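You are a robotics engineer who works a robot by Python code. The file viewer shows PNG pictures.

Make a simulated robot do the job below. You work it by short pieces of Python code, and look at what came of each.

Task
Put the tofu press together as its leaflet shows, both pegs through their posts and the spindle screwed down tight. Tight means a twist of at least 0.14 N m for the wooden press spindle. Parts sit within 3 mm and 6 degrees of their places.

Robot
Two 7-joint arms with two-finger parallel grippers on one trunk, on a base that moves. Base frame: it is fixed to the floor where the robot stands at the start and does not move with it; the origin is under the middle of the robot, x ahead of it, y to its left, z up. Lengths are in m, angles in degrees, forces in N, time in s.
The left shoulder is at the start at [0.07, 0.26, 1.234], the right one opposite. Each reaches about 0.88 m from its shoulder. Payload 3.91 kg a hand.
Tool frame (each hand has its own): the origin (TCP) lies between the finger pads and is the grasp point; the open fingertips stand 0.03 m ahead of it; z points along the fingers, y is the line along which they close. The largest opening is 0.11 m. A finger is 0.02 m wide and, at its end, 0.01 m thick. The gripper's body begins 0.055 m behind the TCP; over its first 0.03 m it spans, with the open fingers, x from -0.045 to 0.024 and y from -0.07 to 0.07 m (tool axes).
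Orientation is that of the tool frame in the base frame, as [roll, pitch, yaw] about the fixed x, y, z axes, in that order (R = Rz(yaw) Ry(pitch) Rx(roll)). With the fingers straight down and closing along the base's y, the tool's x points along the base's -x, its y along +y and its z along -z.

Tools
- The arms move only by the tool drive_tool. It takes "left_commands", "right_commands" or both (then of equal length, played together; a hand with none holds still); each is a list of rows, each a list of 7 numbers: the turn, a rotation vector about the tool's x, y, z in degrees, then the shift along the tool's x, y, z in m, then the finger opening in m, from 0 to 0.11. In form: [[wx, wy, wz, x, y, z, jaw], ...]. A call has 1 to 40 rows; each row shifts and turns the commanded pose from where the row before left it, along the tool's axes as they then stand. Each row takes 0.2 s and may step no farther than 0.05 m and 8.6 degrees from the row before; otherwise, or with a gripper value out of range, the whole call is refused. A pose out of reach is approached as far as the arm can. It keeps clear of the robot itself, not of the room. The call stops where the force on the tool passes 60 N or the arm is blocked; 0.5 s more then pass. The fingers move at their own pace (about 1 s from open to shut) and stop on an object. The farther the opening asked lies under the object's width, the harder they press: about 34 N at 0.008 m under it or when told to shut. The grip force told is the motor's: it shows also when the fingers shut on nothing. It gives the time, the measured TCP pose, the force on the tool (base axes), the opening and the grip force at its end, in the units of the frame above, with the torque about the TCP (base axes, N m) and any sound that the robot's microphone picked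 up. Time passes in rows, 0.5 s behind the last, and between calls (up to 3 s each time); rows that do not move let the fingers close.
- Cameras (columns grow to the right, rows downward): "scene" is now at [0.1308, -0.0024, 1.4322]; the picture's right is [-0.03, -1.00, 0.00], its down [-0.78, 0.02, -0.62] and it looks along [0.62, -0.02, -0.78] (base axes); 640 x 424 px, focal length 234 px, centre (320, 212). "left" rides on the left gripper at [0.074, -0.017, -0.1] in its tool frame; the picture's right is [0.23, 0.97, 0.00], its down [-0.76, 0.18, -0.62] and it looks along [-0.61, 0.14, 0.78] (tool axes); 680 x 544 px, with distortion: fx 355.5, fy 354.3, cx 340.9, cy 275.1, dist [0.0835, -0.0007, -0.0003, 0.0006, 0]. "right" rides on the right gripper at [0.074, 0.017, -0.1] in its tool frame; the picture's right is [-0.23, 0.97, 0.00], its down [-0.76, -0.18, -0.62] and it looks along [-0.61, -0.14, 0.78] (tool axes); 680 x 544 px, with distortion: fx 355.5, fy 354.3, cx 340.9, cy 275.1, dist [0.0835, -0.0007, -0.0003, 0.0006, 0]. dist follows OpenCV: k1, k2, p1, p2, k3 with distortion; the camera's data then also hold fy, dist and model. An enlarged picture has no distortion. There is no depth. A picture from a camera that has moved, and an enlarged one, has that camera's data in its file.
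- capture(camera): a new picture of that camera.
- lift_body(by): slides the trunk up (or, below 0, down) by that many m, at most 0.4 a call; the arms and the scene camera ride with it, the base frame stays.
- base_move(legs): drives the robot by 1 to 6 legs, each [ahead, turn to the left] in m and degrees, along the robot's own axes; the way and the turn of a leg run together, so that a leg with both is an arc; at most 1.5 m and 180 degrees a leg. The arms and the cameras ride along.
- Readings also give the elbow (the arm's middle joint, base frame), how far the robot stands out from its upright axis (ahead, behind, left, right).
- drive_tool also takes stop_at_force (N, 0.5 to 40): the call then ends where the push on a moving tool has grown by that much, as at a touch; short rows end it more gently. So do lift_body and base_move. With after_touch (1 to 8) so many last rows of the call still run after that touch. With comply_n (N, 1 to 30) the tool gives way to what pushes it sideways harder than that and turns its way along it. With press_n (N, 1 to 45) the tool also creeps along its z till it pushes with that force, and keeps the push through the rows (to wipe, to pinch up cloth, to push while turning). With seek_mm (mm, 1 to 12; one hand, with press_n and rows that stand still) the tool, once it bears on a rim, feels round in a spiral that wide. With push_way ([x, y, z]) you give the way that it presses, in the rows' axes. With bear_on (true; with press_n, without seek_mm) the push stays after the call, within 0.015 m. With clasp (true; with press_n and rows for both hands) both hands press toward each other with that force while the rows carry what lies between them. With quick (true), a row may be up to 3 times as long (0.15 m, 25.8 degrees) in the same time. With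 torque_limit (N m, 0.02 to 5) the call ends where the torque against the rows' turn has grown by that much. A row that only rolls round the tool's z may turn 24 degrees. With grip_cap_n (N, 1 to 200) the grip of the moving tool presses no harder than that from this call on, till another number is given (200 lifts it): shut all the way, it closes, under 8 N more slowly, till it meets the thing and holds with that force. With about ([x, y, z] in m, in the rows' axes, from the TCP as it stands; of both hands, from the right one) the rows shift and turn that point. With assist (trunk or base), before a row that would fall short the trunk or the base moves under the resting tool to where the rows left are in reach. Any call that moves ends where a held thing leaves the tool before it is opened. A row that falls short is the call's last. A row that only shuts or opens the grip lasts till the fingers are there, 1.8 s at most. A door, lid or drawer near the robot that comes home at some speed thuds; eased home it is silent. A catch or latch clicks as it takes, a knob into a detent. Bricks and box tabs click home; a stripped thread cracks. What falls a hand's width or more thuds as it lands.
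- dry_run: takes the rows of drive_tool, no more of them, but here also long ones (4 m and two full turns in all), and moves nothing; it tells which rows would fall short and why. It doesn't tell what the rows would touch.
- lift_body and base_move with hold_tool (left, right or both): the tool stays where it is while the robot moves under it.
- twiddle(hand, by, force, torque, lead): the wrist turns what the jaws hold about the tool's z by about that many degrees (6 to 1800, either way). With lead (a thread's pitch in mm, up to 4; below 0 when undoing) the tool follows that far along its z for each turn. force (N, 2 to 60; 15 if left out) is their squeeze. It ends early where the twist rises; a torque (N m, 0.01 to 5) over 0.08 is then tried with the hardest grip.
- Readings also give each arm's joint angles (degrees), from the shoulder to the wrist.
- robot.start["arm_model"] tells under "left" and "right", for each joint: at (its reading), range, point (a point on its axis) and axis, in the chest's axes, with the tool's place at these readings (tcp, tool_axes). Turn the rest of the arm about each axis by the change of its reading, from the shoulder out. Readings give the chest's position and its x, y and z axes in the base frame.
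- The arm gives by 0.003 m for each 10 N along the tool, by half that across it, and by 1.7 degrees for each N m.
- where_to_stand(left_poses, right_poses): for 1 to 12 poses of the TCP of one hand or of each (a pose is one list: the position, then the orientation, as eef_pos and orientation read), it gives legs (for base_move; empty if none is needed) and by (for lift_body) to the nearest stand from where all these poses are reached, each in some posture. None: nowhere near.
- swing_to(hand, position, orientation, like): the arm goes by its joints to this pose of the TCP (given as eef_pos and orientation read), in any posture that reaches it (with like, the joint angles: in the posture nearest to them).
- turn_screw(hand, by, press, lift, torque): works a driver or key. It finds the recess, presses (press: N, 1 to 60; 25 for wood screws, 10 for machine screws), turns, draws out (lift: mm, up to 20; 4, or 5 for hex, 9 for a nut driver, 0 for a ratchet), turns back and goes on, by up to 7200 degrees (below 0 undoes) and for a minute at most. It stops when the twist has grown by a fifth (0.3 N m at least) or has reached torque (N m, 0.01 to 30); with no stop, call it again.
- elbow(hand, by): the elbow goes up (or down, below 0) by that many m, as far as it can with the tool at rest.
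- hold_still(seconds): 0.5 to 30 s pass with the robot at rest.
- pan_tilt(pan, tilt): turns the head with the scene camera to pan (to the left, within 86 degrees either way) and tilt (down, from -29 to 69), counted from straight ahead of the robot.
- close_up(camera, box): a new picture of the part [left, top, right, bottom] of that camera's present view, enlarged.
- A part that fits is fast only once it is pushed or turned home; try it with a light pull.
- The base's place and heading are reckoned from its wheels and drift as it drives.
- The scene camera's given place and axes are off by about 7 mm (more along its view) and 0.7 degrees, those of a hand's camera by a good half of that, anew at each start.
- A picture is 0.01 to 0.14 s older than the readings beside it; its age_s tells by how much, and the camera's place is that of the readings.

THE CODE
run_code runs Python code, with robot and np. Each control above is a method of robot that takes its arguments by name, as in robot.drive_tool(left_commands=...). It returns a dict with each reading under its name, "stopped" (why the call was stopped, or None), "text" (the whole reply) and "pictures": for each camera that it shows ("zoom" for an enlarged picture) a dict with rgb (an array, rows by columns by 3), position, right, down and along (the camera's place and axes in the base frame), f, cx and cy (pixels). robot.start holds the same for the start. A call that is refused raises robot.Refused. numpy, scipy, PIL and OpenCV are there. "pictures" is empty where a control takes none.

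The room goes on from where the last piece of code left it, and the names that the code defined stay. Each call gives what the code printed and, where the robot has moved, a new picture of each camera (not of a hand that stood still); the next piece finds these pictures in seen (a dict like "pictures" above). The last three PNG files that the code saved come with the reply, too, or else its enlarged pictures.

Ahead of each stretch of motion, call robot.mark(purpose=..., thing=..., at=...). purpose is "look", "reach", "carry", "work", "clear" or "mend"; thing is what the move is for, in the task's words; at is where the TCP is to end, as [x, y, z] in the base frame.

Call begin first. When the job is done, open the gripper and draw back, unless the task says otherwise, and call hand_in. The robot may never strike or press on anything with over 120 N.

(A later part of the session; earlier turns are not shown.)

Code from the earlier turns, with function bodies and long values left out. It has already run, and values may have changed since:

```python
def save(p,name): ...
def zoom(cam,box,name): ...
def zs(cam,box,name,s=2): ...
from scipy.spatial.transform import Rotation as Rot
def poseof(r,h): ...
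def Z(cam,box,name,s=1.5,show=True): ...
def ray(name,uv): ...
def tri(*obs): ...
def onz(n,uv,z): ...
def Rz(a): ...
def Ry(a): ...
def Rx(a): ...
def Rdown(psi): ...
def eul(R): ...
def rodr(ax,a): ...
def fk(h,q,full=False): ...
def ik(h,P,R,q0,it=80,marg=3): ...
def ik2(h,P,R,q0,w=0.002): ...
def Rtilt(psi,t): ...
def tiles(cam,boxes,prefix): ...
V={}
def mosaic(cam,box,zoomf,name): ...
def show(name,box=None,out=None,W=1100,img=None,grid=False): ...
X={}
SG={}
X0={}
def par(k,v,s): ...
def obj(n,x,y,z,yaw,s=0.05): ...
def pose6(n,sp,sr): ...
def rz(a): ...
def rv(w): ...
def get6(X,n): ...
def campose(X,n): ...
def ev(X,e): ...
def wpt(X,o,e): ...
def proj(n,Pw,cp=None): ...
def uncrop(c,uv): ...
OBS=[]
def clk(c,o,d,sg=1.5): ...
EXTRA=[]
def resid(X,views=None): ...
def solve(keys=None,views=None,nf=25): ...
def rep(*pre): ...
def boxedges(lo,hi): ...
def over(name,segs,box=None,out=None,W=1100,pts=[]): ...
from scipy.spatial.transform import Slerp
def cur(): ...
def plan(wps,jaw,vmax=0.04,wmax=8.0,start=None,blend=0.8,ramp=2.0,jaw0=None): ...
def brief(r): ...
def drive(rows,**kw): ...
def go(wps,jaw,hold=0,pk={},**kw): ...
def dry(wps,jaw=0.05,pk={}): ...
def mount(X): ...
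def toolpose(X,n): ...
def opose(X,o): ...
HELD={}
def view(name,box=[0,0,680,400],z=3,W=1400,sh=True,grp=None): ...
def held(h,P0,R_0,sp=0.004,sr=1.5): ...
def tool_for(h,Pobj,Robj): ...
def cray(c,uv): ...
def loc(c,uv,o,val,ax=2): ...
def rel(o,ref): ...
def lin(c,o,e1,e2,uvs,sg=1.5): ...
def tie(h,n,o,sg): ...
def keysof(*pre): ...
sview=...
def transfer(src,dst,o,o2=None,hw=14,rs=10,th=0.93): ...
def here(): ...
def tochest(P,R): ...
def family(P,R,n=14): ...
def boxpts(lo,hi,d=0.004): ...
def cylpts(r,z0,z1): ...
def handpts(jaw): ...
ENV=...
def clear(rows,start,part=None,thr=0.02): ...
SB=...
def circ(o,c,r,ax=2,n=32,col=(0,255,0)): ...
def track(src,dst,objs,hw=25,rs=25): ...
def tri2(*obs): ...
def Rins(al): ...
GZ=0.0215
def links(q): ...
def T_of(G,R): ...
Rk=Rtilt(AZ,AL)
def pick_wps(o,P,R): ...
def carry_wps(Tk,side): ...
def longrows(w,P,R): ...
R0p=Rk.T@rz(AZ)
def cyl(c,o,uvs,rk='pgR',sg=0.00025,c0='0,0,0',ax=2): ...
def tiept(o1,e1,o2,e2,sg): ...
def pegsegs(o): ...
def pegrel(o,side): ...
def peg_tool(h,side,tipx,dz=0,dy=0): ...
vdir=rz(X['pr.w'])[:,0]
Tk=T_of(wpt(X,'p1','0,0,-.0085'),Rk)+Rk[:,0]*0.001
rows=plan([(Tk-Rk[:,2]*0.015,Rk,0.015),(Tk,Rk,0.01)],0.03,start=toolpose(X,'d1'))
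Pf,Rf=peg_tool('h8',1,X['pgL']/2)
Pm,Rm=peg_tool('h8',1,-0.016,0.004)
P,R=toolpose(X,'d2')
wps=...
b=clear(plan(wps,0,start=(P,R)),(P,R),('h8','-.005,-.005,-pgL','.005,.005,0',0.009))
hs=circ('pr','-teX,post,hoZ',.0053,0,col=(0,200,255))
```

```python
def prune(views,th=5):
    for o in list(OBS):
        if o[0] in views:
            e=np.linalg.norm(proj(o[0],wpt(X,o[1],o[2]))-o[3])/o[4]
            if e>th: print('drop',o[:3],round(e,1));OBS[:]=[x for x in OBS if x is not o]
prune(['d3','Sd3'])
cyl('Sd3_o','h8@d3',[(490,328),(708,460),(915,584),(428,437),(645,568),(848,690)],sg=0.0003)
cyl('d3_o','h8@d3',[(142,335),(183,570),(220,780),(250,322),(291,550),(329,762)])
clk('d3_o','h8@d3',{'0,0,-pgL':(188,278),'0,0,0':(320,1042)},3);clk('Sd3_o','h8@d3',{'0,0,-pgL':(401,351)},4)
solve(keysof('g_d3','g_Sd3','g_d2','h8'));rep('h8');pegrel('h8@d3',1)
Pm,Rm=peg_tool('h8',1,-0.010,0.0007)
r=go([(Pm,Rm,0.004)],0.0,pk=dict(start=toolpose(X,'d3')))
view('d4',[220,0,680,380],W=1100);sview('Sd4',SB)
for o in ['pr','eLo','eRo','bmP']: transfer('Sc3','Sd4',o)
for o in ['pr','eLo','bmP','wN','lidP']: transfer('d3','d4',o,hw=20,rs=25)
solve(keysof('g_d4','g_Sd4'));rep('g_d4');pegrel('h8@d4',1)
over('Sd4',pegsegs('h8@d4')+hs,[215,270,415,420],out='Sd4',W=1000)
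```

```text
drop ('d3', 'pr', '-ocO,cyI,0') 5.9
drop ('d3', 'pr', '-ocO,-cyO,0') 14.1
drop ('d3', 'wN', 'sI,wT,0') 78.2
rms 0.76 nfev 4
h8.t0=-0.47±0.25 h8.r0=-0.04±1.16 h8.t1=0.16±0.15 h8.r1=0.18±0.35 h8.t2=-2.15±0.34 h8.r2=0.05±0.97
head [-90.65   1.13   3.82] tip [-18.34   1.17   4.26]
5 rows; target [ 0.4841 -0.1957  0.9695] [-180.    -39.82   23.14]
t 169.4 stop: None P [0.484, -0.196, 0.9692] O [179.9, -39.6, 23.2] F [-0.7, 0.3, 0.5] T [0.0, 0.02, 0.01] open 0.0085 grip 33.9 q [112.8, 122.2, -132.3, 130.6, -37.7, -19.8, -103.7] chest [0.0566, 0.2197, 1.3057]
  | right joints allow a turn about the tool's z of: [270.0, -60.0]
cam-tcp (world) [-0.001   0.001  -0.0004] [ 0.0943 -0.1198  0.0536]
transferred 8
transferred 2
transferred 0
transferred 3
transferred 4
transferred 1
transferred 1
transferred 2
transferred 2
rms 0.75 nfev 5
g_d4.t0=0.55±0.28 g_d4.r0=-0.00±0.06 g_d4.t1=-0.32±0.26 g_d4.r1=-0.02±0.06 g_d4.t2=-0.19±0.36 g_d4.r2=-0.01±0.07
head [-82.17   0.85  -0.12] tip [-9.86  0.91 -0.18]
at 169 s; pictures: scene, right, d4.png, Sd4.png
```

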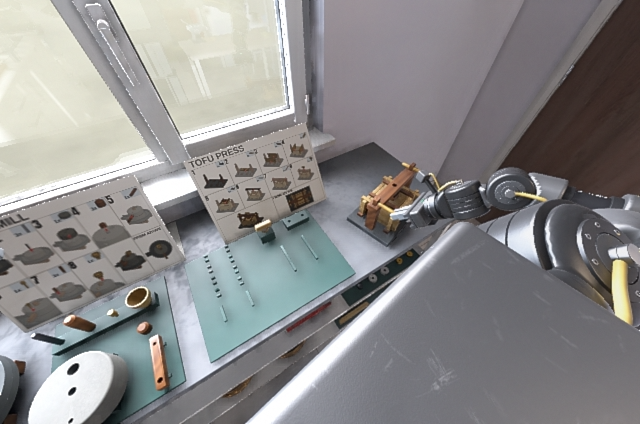

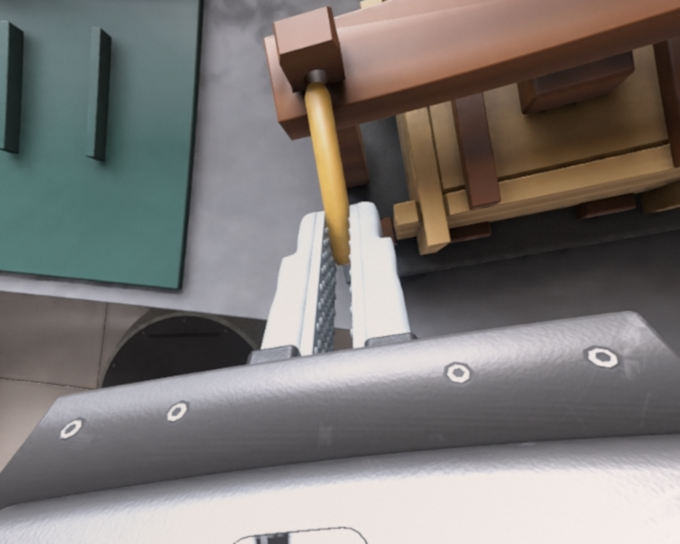

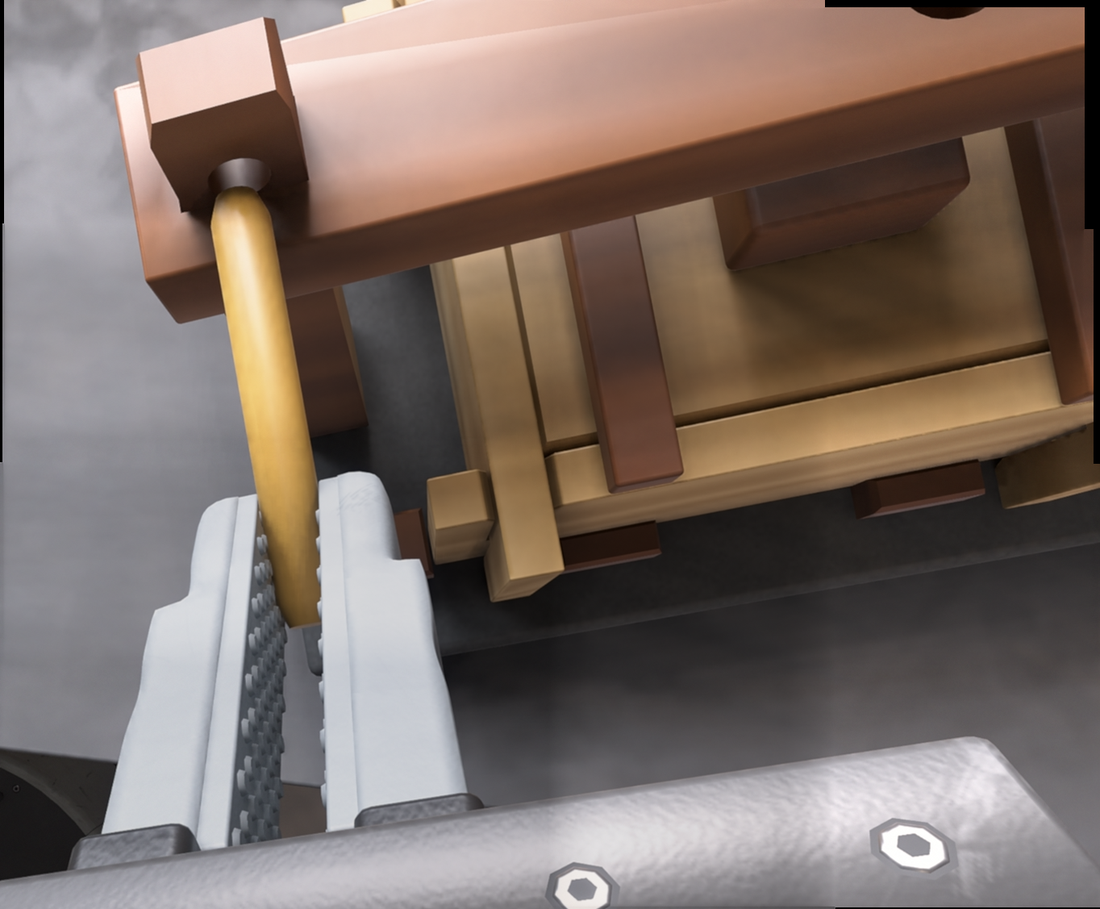

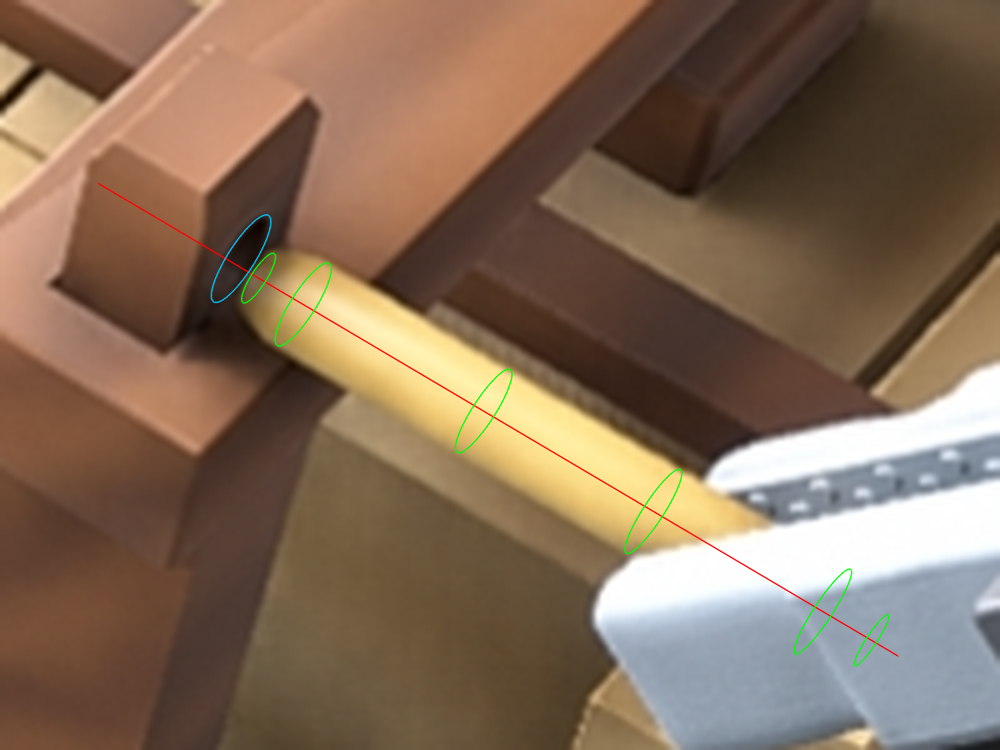

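```python
P1,R1=peg_tool('h8',1,-0.006,0.0002)
Pf,Rf=peg_tool('h8',1,X['pgL']/2,0.0003)
robot.mark(purpose='work',thing='second peg (push through the left post)',at=[float(t) for t in Pf])
r=go([(P1,R1,0.002),(Pf,Rf,0.003)],0.0,pk=dict(start=toolpose(X,'d4')),stop_at_force=6)
view('d5',[220,0,680,380],W=1100);sview('Sd5',SB)
```

```text
19 rows; target [ 0.5265 -0.1776  0.9691] [-180.    -39.82   23.14]
t 173.6 stop: stopped in row 18 (right hand): the force on the tool changed by as much as was asked; the commanded pose now lies on the row's line, as far along as the tool got P [0.5235, -0.1808, 0.9705] O [179.9, -39.3, 23.1] F [1.2, 0.1, -2.6] T [-0.05, 0.04, -0.03] open 0.0085 grip 34.3 q [117.0, 113.8, -137.5, 128.5, -36.2, -22.7, -97.9] chest [0.0564, 0.2192, 1.3046]
  | right joints allow a turn about the tool's z of: [270.0, -70.0]
  | stopped in row 18 (right hand): the force on the tool changed by as much as was asked; the commanded pose now lies on the row's line, as far along as the tool got
cam-tcp (world) [-0.0012 -0.0001 -0.0011] [-0.0125  0.0836 -0.0592]
at 174 s; pictures: scene, right, d5.png, Sd5.png
```

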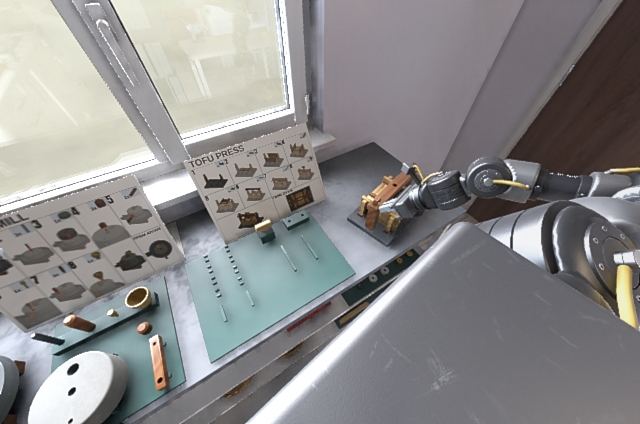

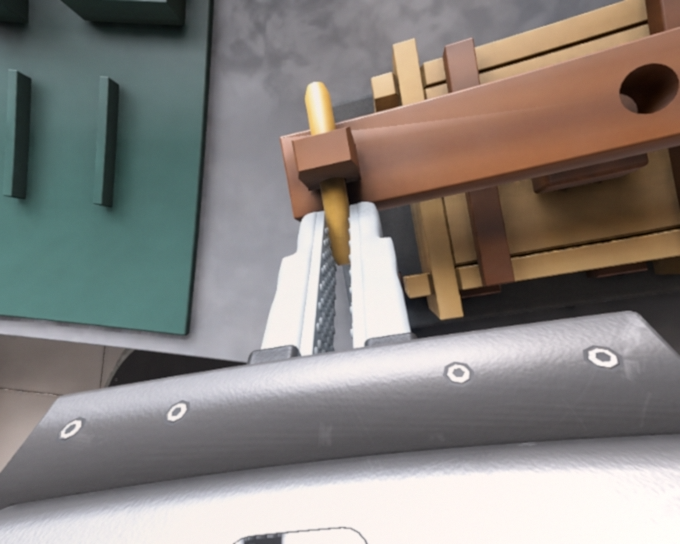

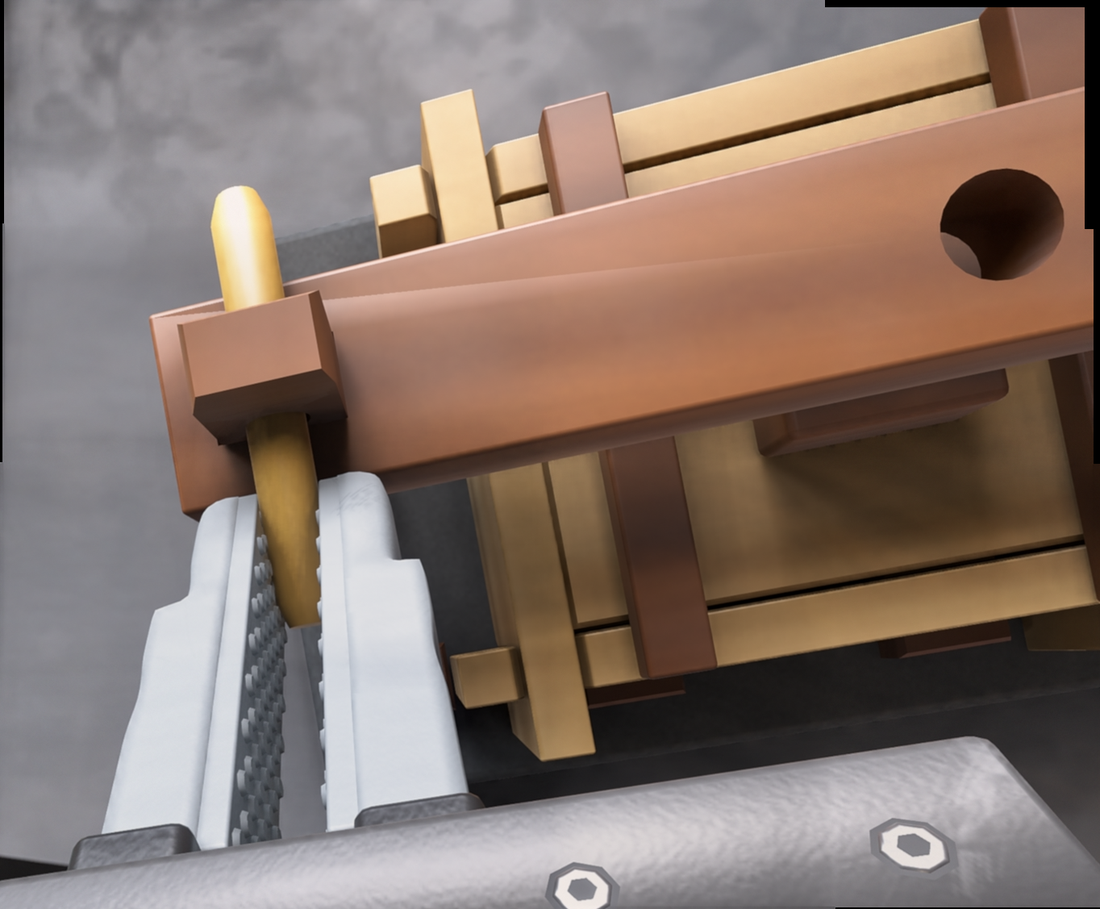

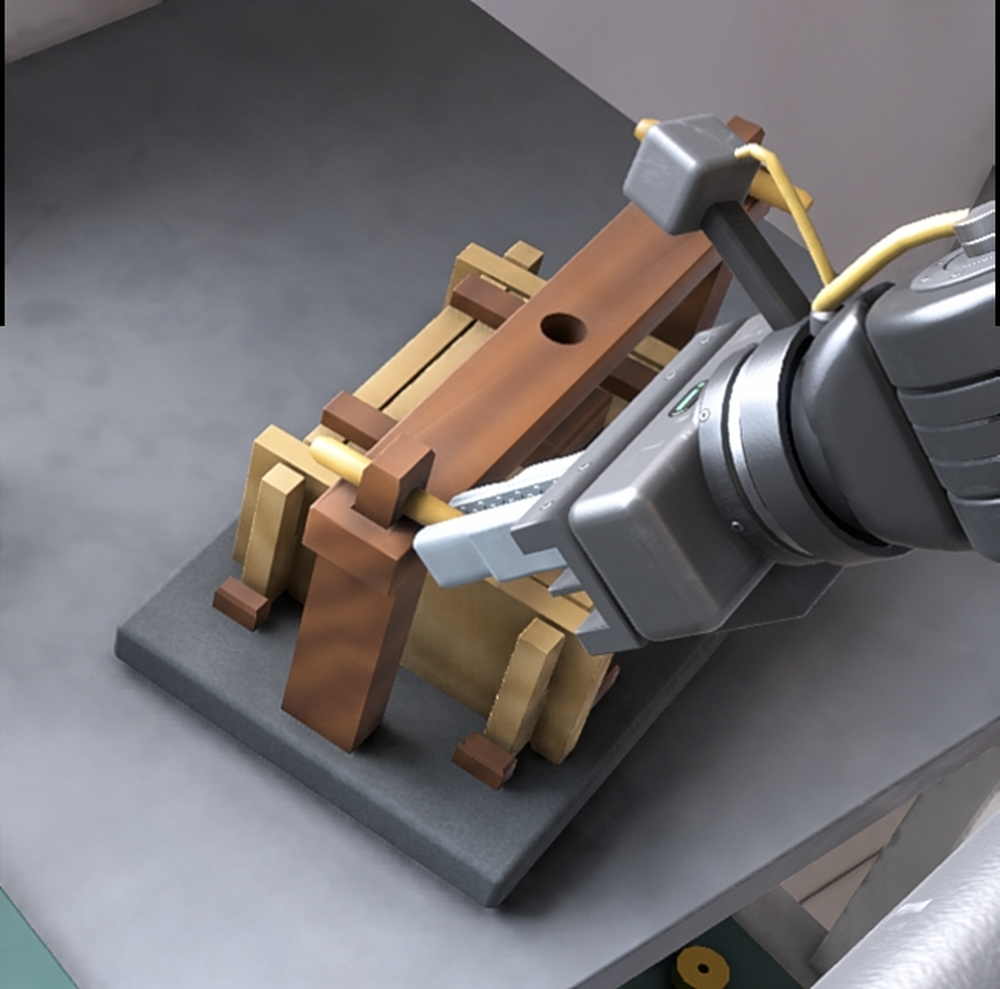

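```python
clk('d5','pr',{'ttX,post+ttY,teH':(183,322),'ttX,post-ttY,teH':(307,292),'-ttX,post-ttY,teH':(322,368),'-ttX,post+ttY,teH':(196,396)})
clk('d5','bmP',{'0,0,0':(1001,225)})
clk('d5','eLo',{'-wT,eL,0':(420,102),'wT,eL,0':(472,88),'-wT,-eL,0':(541,760),'wT,-eL,0':(596,753)})
clk('d5','wN',{'-wL,wT,0':(460,657),'-wL,-wT,0':(466,709)});clk('d5','wF',{'-wL,wT,0':(370,178),'-wL,-wT,0':(376,226)})
clk('d5','lidP',{'batX,batO,batZ':(545,107),'batX,batI,batZ':(607,91),'-batX,batO,batZ':(650,678),'-batX,batI,batZ':(717,667)})
solve(keysof('g_d5'),views=['d5']);rep('g_d5');pegrel('h8@d5',1)
clear([[0]*6+[0.0085]],toolpose(X,'d5'))
```

```text
rms 0.57 nfev 8
g_d5.t0=-0.09±0.18 g_d5.r0=0.03±0.06 g_d5.t1=1.60±0.20 g_d5.r1=-0.05±0.05 g_d5.t2=-0.07±0.21 g_d5.r2=0.05±0.05
head [-40.84   0.37   0.62] tip [31.46  0.23 -0.05]
{('tenL', 'fing'): (10.4, 1), ('beam', 'fing'): (3.2, 1)}
at 174 s; pictures: none, as the robot has not moved
```

```python
Pf,Rf=peg_tool('h8',1,X['pgL']/2,0.0)
r=go([(Pf,Rf,0.0012)],0.0,hold=2,pk=dict(start=toolpose(X,'d5')),stop_at_force=10)
view('d6',[220,0,680,380],W=1100)
track('d5','d6',['pr','bmP','eLo','wN','wF','lidP']);rep('g_d6');pegrel('h8@d6',1)
clear([[0]*6+[0.0085]],toolpose(X,'d6'))
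```

```text
8 rows; target [ 0.5265 -0.1776  0.9688] [-180.    -39.82   23.14]
t 175.3 stop: None P [0.5254, -0.1797, 0.9679] O [-179.5, -39.6, 22.9] F [-3.1, -0.8, -4.7] T [-0.08, 0.2, -0.01] open 0.0085 grip 33.5 q [117.2, 113.6, -138.0, 127.9, -35.4, -22.0, -98.2] chest [0.0559, 0.2189, 1.3046]
  | right joints allow a turn about the tool's z of: [270.0, -70.0]
cam-tcp (world) [-0.0006  0.0005  0.0019] [ 0.0132 -0.0837 -0.072 ]
transferred 4
transferred 0
transferred 4
transferred 2
transferred 2
transferred 4
rms 0.55 nfev 6
g_d6.t0=-0.45±0.21 g_d6.r0=0.02±0.06 g_d6.t1=0.01±0.22 g_d6.r1=-0.03±0.06 g_d6.t2=-0.51±0.29 g_d6.r2=-0.00±0.06
head [-38.41  -0.28   0.58] tip [33.9  -0.27  0.46]
{('postL', 'fing'): (18.8, 1), ('tenL', 'fing'): (8.0, 1), ('beam', 'fing'): (1.8, 1)}
at 175 s; pictures: scene, d6.png
```

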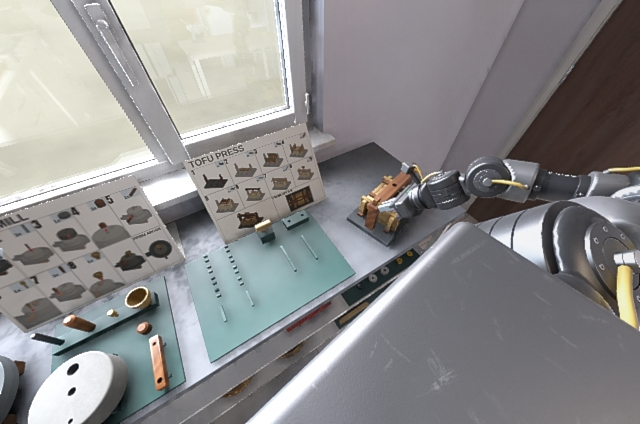

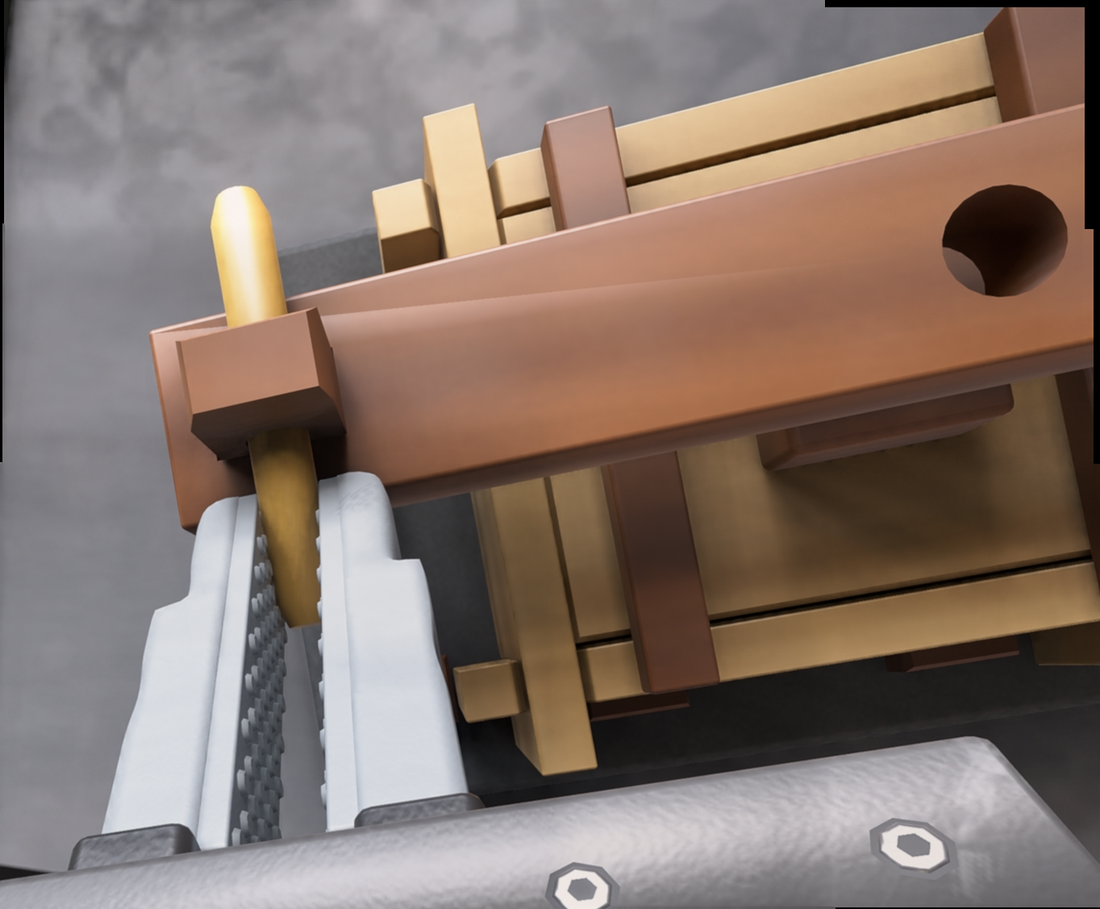

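```python
P,R=toolpose(X,'d6')
d=R.T@(vdir*0.0010+[0,0,-0.0011])
r=drive([[0,0,0]+[float(t) for t in d/2]+[0.0]]*2+[[0]*7]*2)
view('d7',[220,0,680,380],W=900)
track('d5','d7',['pr','bmP','eLo','wN','wF','lidP']);pegrel('h8@d7',1)
```

```text
t 176.2 stop: None P [0.5272, -0.1793, 0.9698] O [-179.5, -39.7, 23.0] F [-1.7, -0.7, -3.2] T [-0.08, 0.12, -0.05] open 0.0085 grip 34.3 q [117.5, 113.3, -138.5, 127.7, -34.9, -22.1, -98.2] chest [0.0565, 0.2184, 1.3046]
  | right joints allow a turn about the tool's z of: [270.0, -70.0]
cam-tcp (world) [0.0004 0.0009 0.    ] [ 0.0816 -0.2279 -0.1217]
transferred 3
transferred 0
transferred 2
transferred 2
transferred 2
transferred 4
rms 0.6 nfev 7
head [-36.23  -0.29   0.64] tip [36.08 -0.24  0.77]
at 176 s; pictures: scene, d7.png
```

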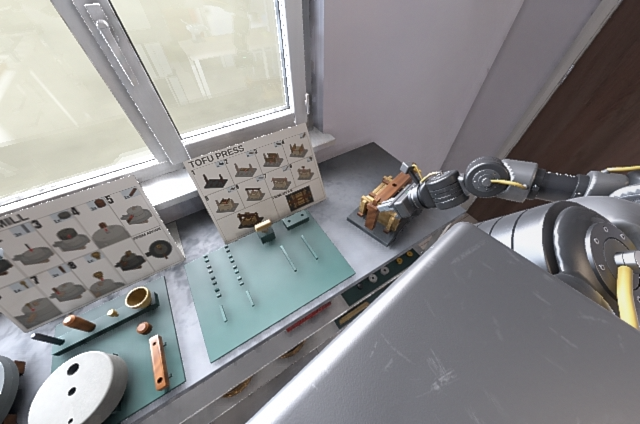

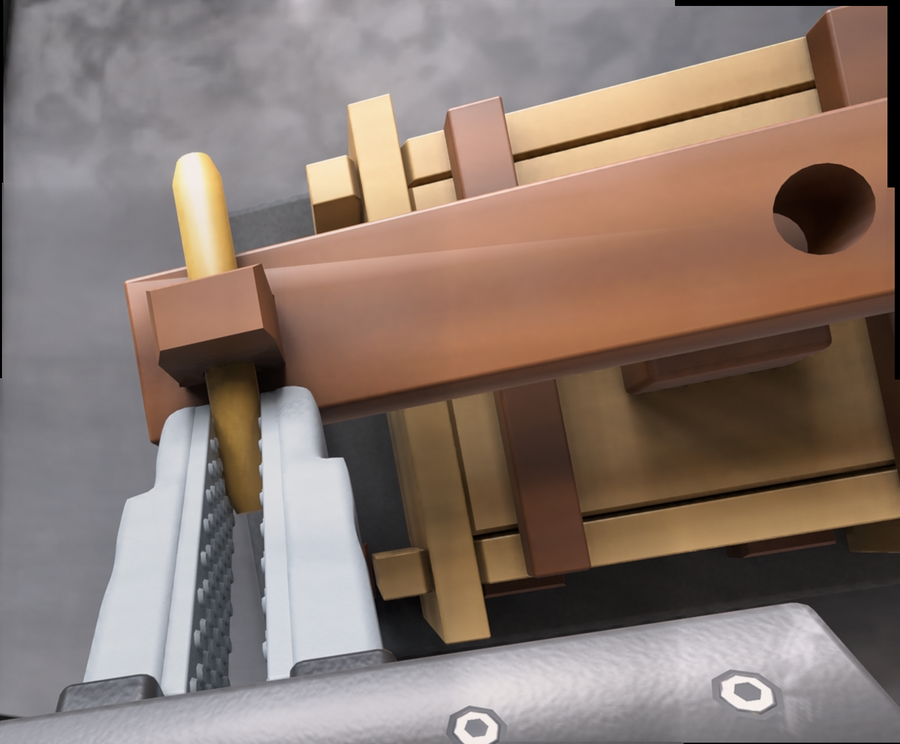

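```python
Pm_,Rm_=opose(X,'mat')
for ob in [(('c1',(348,575)),('c2',(316,660)),('d1',(203,608)),('d2',(141,690))),(('c1',(403,305)),('c2',(372,367)),('d1',(230,344)),('d2',(161,398)),('b3',(303,0+0))),(('c1',(472,514)),('d1',(322,549)),('d2',(274,623)),('Sc1',(653,52))),(('c1',(772,461)),('Sc1',(427,148)))]:
    ob=[o for o in ob if o[0]!='b3'];x,e=tri2(*ob);print(np.round(Rm_.T@(x-Pm_),4),e)
obj('sh',0.688,0.183,0.847,7.4);par('shX',.025,.005)
clk('d1','sh',{'-shX,-shX,0':(1025,197),'-shX,shX,0':(1280,149),'shX,-shX,0':(950,297)})
clk('d2','sh',{'-shX,-shX,0':(1114,249),'shX,-shX,0':(999,352)});clk('c1','sh',{'-shX,-shX,0':(1286,136),'shX,-shX,0':(1146,250)})
clk('a2','sh',{'-shX,-shX,0':(360,713),'shX,-shX,0':(182,742)});clk('a1','sh',{'-shX,-shX,0':(411,578),'shX,-shX,0':(261,605)})
clk('Sc1','sh',{'-shX,shX,0':(194,547),'-shX,-shX,0':(323,485)})
solve(keysof('sh'));rep('sh')
par('coR',.013,.003)
cyl('d1','sp',[(1031,262),(1160,225)],'coR');cyl('d2','sp',[(1105,325),(1268,280)],'coR');cyl('c1','sp',[(1247,215)],'coR');cyl('Sc1','sp',[(197,480),(268,462)],'coR',0.0005);cyl('A','sp',[(689,628),(729,627)],'coR',0.0005)
X0['sp.x'],X0['sp.y']=X['sh.x'],X['sh.y'];SG['sp.x']=SG['sp.y']=0.0007
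solve(['sp.x','sp.y','coR']);rep('sp.','coR')
for c,uvs in {'d1':[(1005,390),(1250,345),(1232,260),(995,298)],'d2':[(1080,480),(1383,422),(1360,317),(1062,368)]}.items(): print([loc(c,uv,'sp',-0.008,0) for uv in uvs])
```

```text
[ 0.2126 -0.3214  0.0769] [0.3, 0.3, 0.5, 0.5]
[ 0.1709 -0.2727  0.0044] [0.2, 0.1, 0.2, 0.1]
[ 0.2035 -0.2717  0.0647] [0.5, 0.1, 0.2, 0.3]
[ 0.2038 -0.1691  0.0649] [0.4, 0.4]
rms 0.75 nfev 8
sh.x=688.26±0.27 sh.y=185.87±0.25 sh.z=847.53±0.18 sh.w=8.00±0.23 shX=24.78±0.10
rms 0.75 nfev 4
sp.x=688.01±0.30 sp.y=185.54±0.22 sp.z=883.00±50.00 sp.w=7.30±10.00 coR=12.91±0.11
[array([ -8. , -28.9,  -2.1]), array([-8. , 24.1, -2.3]), array([ -8. ,  24.2, -21.1]), array([ -8. , -27.2, -22.2])]
[array([ -8. , -29. ,  -2.3]), array([-8. , 24.2, -3. ]), array([ -8. ,  24.2, -21.7]), array([ -8. , -28.3, -22.2])]
at 176 s; pictures: none, as the robot has not moved
```

```python
X['sp.z']=0.881;X['sp.w']=7.5
ENV['pegL']=('pr','-.036,post-.005,.123','.036,post+.005,.133');ENV['sp']=('sp','-.008,-.028,-.07','.008,.028,0')
P,R=toolpose(X,'d7')
tgt=wpt(X,'sp','0,0,0.06');Rt=Rdown(X['sp.w']-90)
wps=[(P-R[:,2]*0.03,R,0.015),(P-R[:,2]*0.045+[0,0,0.035],R),([0.57,0.0,1.03],Slerp([0,1],Rot.from_matrix([R,Rt]))(0.55).as_matrix()),(tgt+[-0.005,-0.01,0.04],Rt),(tgt,Rt,0.025)]
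b=clear(plan(wps,0.036,start=(P,R)),(P,R))
if 'every row' in dry(wps,0.036,dict(start=(P,R))):
    robot.mark(purpose='clear',thing='second peg',at=[float(t) for t in wps[1][0]])
    drive([[0]*6+[0.036]])
    view('d8',[220,0,680,380],sh=False)
    track('d5','d8',['pr','bmP','eLo','wN','wF','lidP'])
    over('d8',circ('pr','.036,post,hoZ',.0033,0)+circ('pr','-.036,post,hoZ',.0033,0),out='d8',W=900)
    robot.mark(purpose='reach',thing='press spindle',at=[float(t) for t in tgt-[0,0,0.046]])
    r=go(wps,0.036,pk=dict(start=toolpose(X,'d8')))
    view('f1')
```

```text
{('tenL', 'fing'): (9.8, 1), ('beam', 'fing'): (1.6, 1), ('pegL', 'fing'): (12.8, 1)}
18 every row is in reach
t 177.0 stop: None P [0.5278, -0.1773, 0.9689] O [180.0, -40.2, 23.2] F [0.3, -0.6, -0.6] T [0.02, 0.01, -0.02] open 0.0358 grip 0.1 q [117.7, 113.4, -138.7, 127.9, -34.5, -22.5, -98.6] chest [0.0566, 0.2189, 1.3046]
  | right joints allow a turn about the tool's z of: [270.0, -70.0]
cam-tcp (world) [-0.0007 -0.0003  0.0009] [ 0.0491 -0.1426  0.0064]
transferred 2
transferred 0
transferred 2
transferred 0
transferred 2
transferred 4
rms 0.51 nfev 5
18 rows; target [0.688  0.1855 0.941 ] [180.    0.   97.5]
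t 181.1 stop: None P [0.6889, 0.1839, 0.9395] O [-179.8, -0.1, 97.3] F [0.7, -0.5, 0.6] T [-0.01, 0.01, -0.01] open 0.0358 grip 0.2 q [94.0, 16.3, -122.9, 74.6, -59.9, 12.0, -111.9] chest [0.0562, 0.2197, 1.3041]
  | right joints allow a turn about the tool's z of: [290.0, -70.0]
cam-tcp (world) [-0.0008  0.0011  0.0027] [ 0.1534 -0.0835  0.0536]
at 181 s; pictures: scene, right, d8.png, f1.png
```

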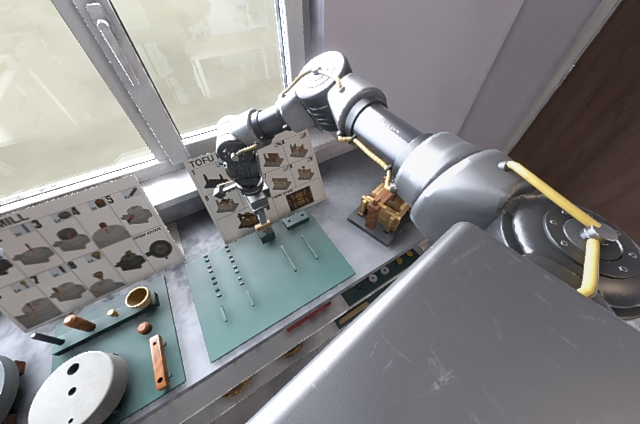

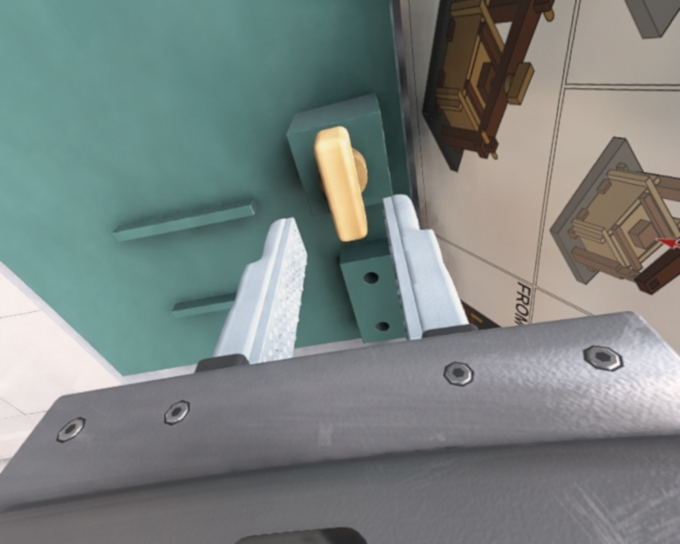

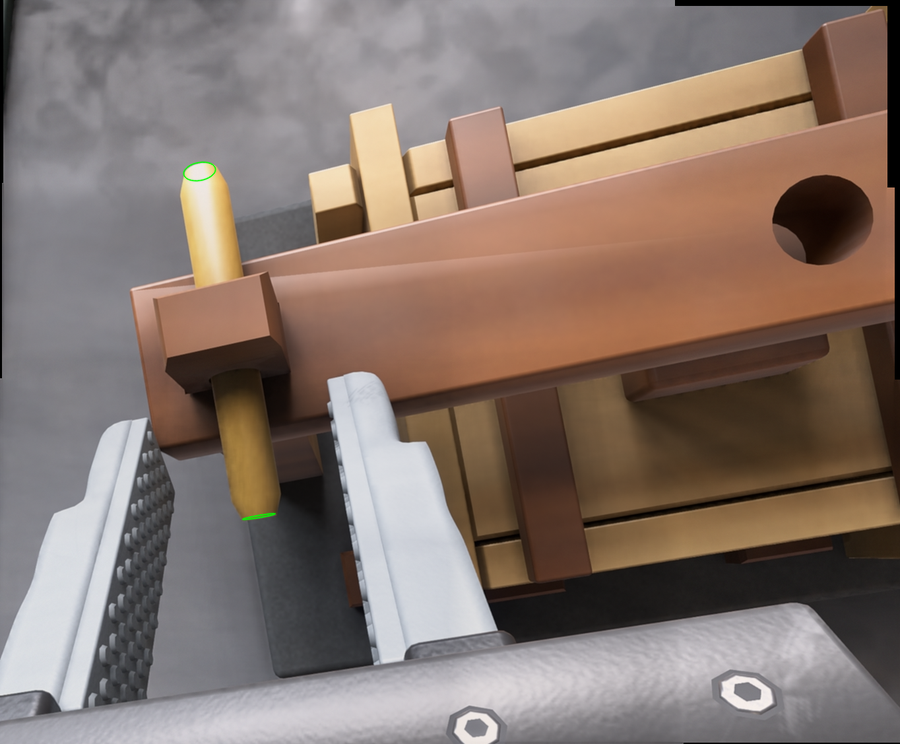

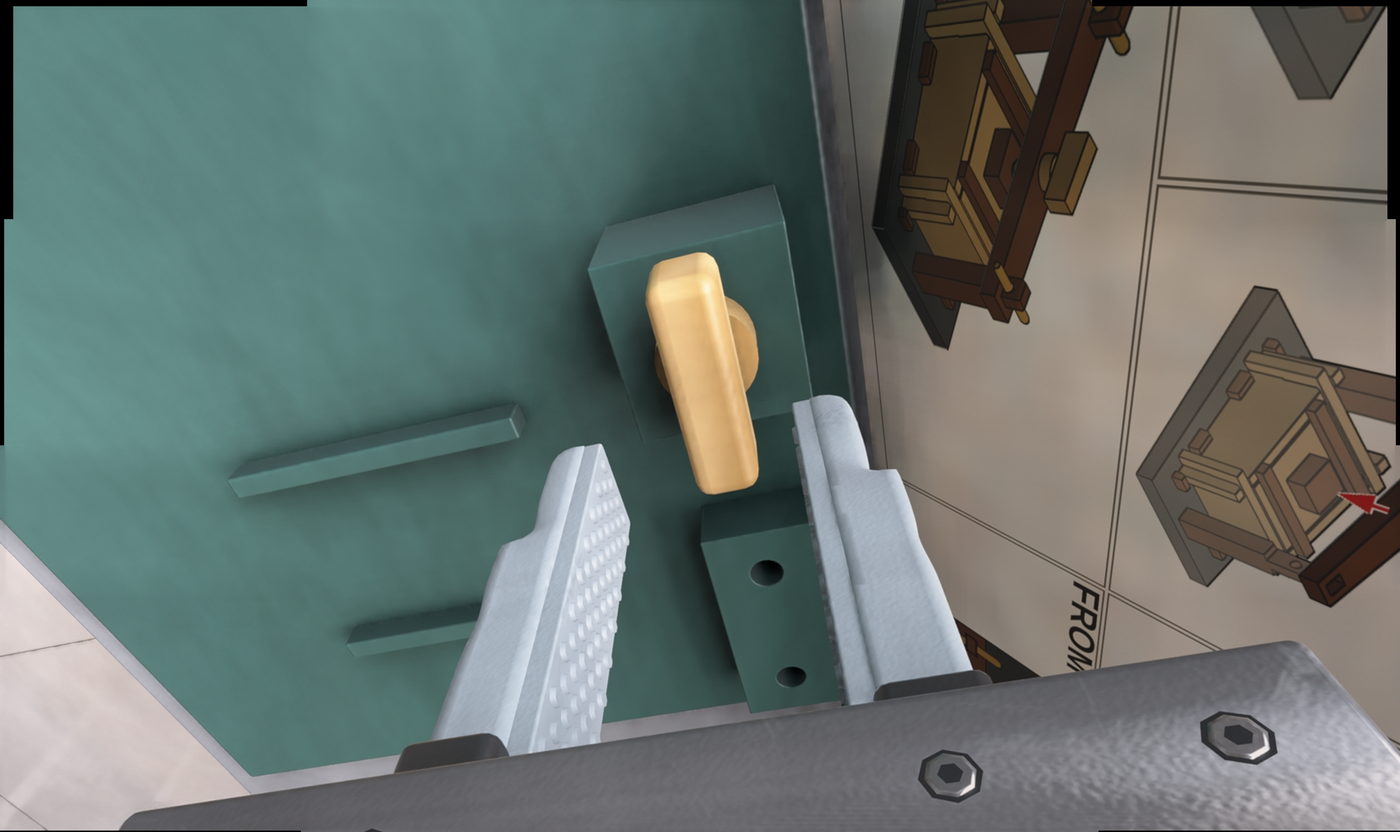

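```python
clk('f1','sh',{'-shX,shX,0':(588,269),'shX,shX,0':(783,221),'-shX,-shX,0':(644,442)})
clk('f1','ho',{'-hoX,hoY,0':(701,542),'-hoX,-hoY,0':(749,712),'0,hoP,0':(767,573),'0,-hoP,0':(791,677)})
for k,v in dict(spX=.008,spY=.027,spH=.02,spR=.003).items(): par(k,v,0.002)
def sil(c,o,uvs,sg=0.0003):
    ps=[uncrop(c,uv) for uv in uvs];n=ps[0][0];v=V[n];ds=np.array([[(p[1][0]-v['cx'])/v['f'],(p[1][1]-v['cy'])/v['f'],1] for p in ps]);ds/=np.linalg.norm(ds,axis=1)[:,None]
    def f(X):
        P,R=campose(X,n);Po,Ro=opose(X,o);o0=Ro.T@(P-Po)+[0,0,X['spH']/2];d=ds@R.T@Ro
        t=(-d@o0)[:,None]+np.linspace(-.04,.04,801);pt=o0+t[...,None]*d[:,None]
        q=abs(pt)-(np.array([X['spX'],X['spY'],X['spH']/2])-X['spR'])
        return ((np.linalg.norm(np.maximum(q,0),axis=2)+np.minimum(q.max(2),0)).min(1)-X['spR'])/sg
    EXTRA.append(f)
sil('f1','sp',[(649,310),(697,480),(682,255),(724,290),(757,455),(730,491)])
sil('d1','sp',[(1030,402),(1220,360),(986,360),(1246,305),(1200,261),(1020,293)])
sil('d2','sp',[(1100,487),(1340,440),(1050,440),(1374,370),(1320,320),(1090,361)])
sil('A','sp',[(710,678),(664,660),(755,658)],0.0005)
sil('a1','sp',[(300,718),(345,636),(315,620)],0.0004)
solve(keysof('g_f1','sp','coR','sh.'));rep('g_f1','sp','coR');print(rel('sp','T:f1'))
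tgt=wpt(X,'sp','0,0,0.0145');Rt=Rdown(X['sp.w']-90)
rows=plan([(tgt+[0,0,0.022],Rt,0.018),(tgt,Rt,0.012)],0.036,start=toolpose(X,'f1'))
r=drive(rows+[[0]*6+[0.036],[0]*6+[0.004]])
view('f2',[100,0,560,380],W=1100)
```

```text
rms 0.75 nfev 6
sp.x=688.36±0.17 sp.y=185.82±0.14 sp.z=881.66±0.19 sp.w=7.56±0.39 coR=12.94±0.11 g_f1.t0=0.28±0.29 g_f1.r0=0.00±0.06 g_f1.t1=0.23±0.33 g_f1.r1=-0.02±0.07 g_f1.t2=-0.17±0.48 g_f1.r2=0.07±0.06 spX=7.92±0.19 spY=27.05±0.25 spH=22.09±0.34 spR=4.42±0.77
(array([ 0.01,  0.01, 60.15]), array([179.76,   0.08,  89.86]))
t 184.0 stop: None P [0.6889, 0.1843, 0.8952] O [-179.8, -0.3, 98.0] F [0.8, -1.0, 0.2] T [0.01, 0.05, 0.01] open 0.0149 grip 34.1 q [89.0, 14.5, -124.4, 69.7, -56.6, 10.6, -114.1] chest [0.0563, 0.2192, 1.3041]
  | right joints allow a turn about the tool's z of: [300.0, -70.0]
cam-tcp (world) [-0.0019  0.0023 -0.    ] [-0.0317 -0.1079 -0.0361]
at 184 s; pictures: scene, right, f2.png
```

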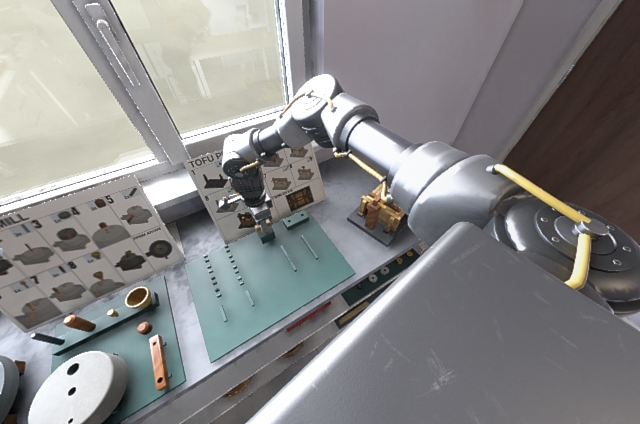

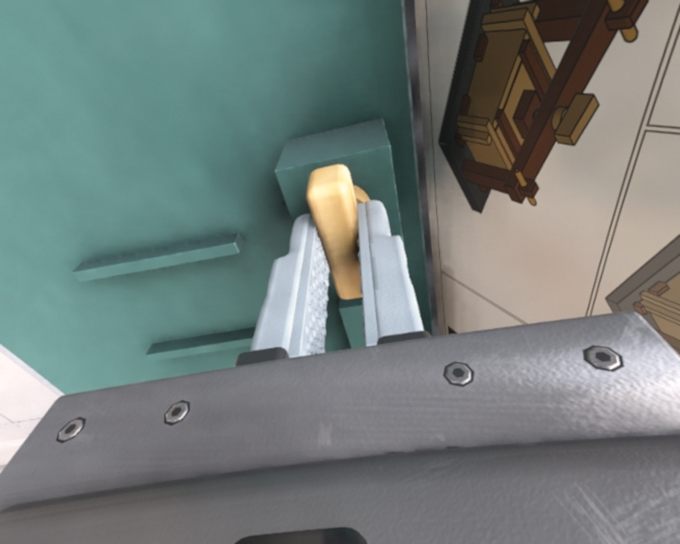

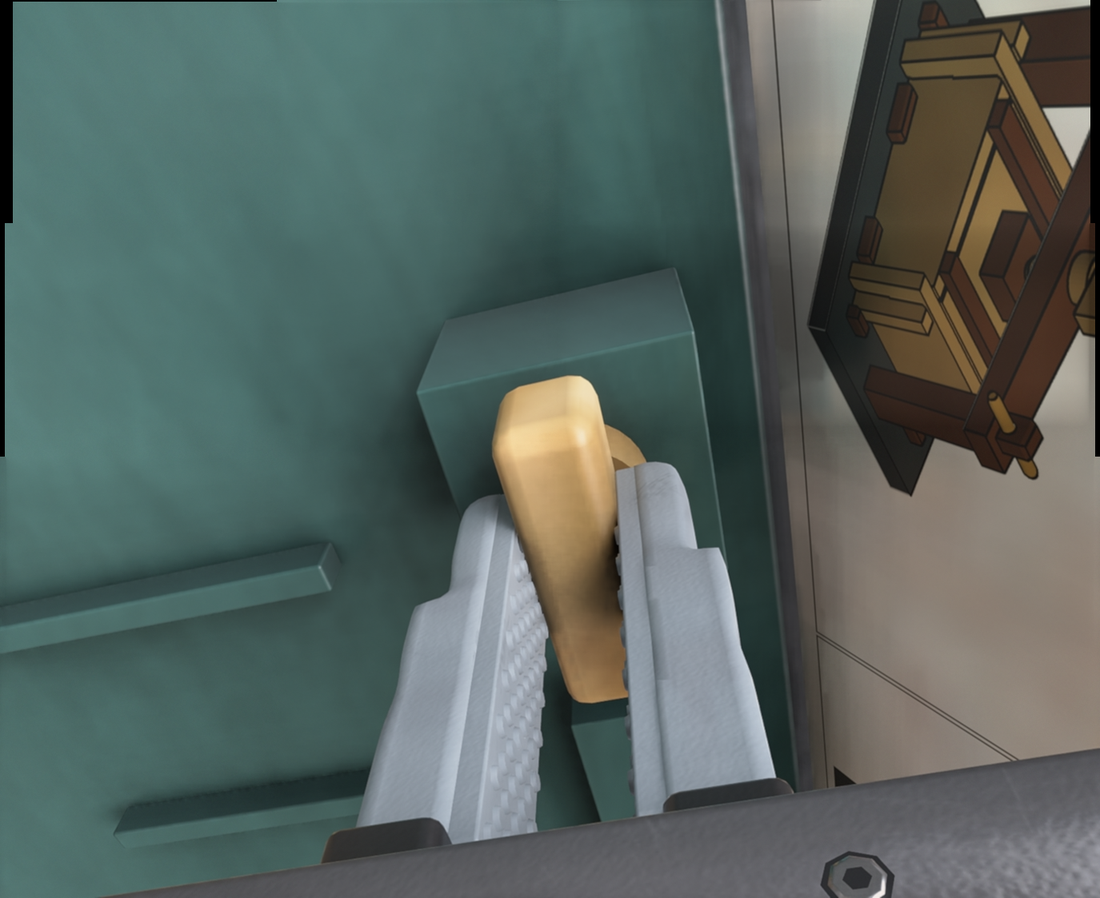

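```python
RS=np.array([[0,1.,0],[1,0,0],[0,0,-1]])
held('h9',[0,0,0.014],RS,0.002,0.5)
clk('f2','sh',{'-shX,shX,0':(417,393),'shX,shX,0':(693,331)});clk('f2','ho',{'-hoX,hoY,0':(571,727)})
sil('f2','h9@f2',[(497,475),(565,685),(545,380),(605,425),(600,701)])
tie('h9','f2','sp',np.array([.002,.0003,.0003,.2,.7,2]))
solve(keysof('g_f2','h9'));rep('g_f2','h9')
Rq=Rdown(-79);t9=HELD['h9'][0]+get6(X,'h9')[0]
HC=wpt(X,'bmP','0,0,0');Ph=HC+[0,0,0.085]-Rq@t9
P,R=toolpose(X,'f2')
wps=[(P+[0,0,0.05],R,0.015),(P+[-0.005,-0.01,0.12],R),([0.67,-0.10,1.07],Rq),(Ph+[0.01,0.005,0.02],Rq),(Ph,Rq,0.012)]
del ENV['sp']
b=clear(plan(wps,0,start=(P,R)),(P,R),('h9','-.008,-.008,-.079','.008,.008,0',0.015))
if 'every row' in dry(wps,0.004,dict(start=(P,R))):
    robot.mark(purpose='carry',thing='press spindle',at=[float(t) for t in Ph-[0,0,0.03]])
    r=go(wps,0.004,pk=dict(start=(P,R)))
    view('f3');sview('Sf3',SB)
```

```text
rms 0.75 nfev 6
g_f2.t0=0.89±0.25 g_f2.r0=0.01±0.07 g_f2.t1=-0.02±0.28 g_f2.r1=-0.02±0.07 g_f2.t2=-0.10±0.44 g_f2.r2=0.03±0.07 h9.t0=-0.58±0.31 h9.r0=-0.14±0.40 h9.t1=-0.09±0.21 h9.r1=-0.20±0.19 h9.t2=-0.50±0.45 h9.r2=0.12±0.36
{('table', 'part'): (-6.0, 1), ('beam', 'part'): (5.8, 21)}
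21 every row is in reach
21 rows; target [ 0.6077 -0.2656  1.0465] [180.   0. 101.]
t 188.6 stop: None P [0.6057, -0.2656, 1.0493] O [-179.8, 0.5, 100.4] F [-0.2, 0.8, -0.1] T [0.0, -0.01, 0.01] open 0.0149 grip 34.4 q [128.3, 75.9, -138.0, 93.8, -79.2, 7.5, -160.4] chest [0.0567, 0.2188, 1.3047]
  | right joints allow a turn about the tool's z of: [330.0, -10.0]
cam-tcp (world) [-0.0006  0.002   0.0008] [ 0.1124 -0.064  -0.0117]
at 189 s; pictures: scene, right, f3.png, Sf3.png
```

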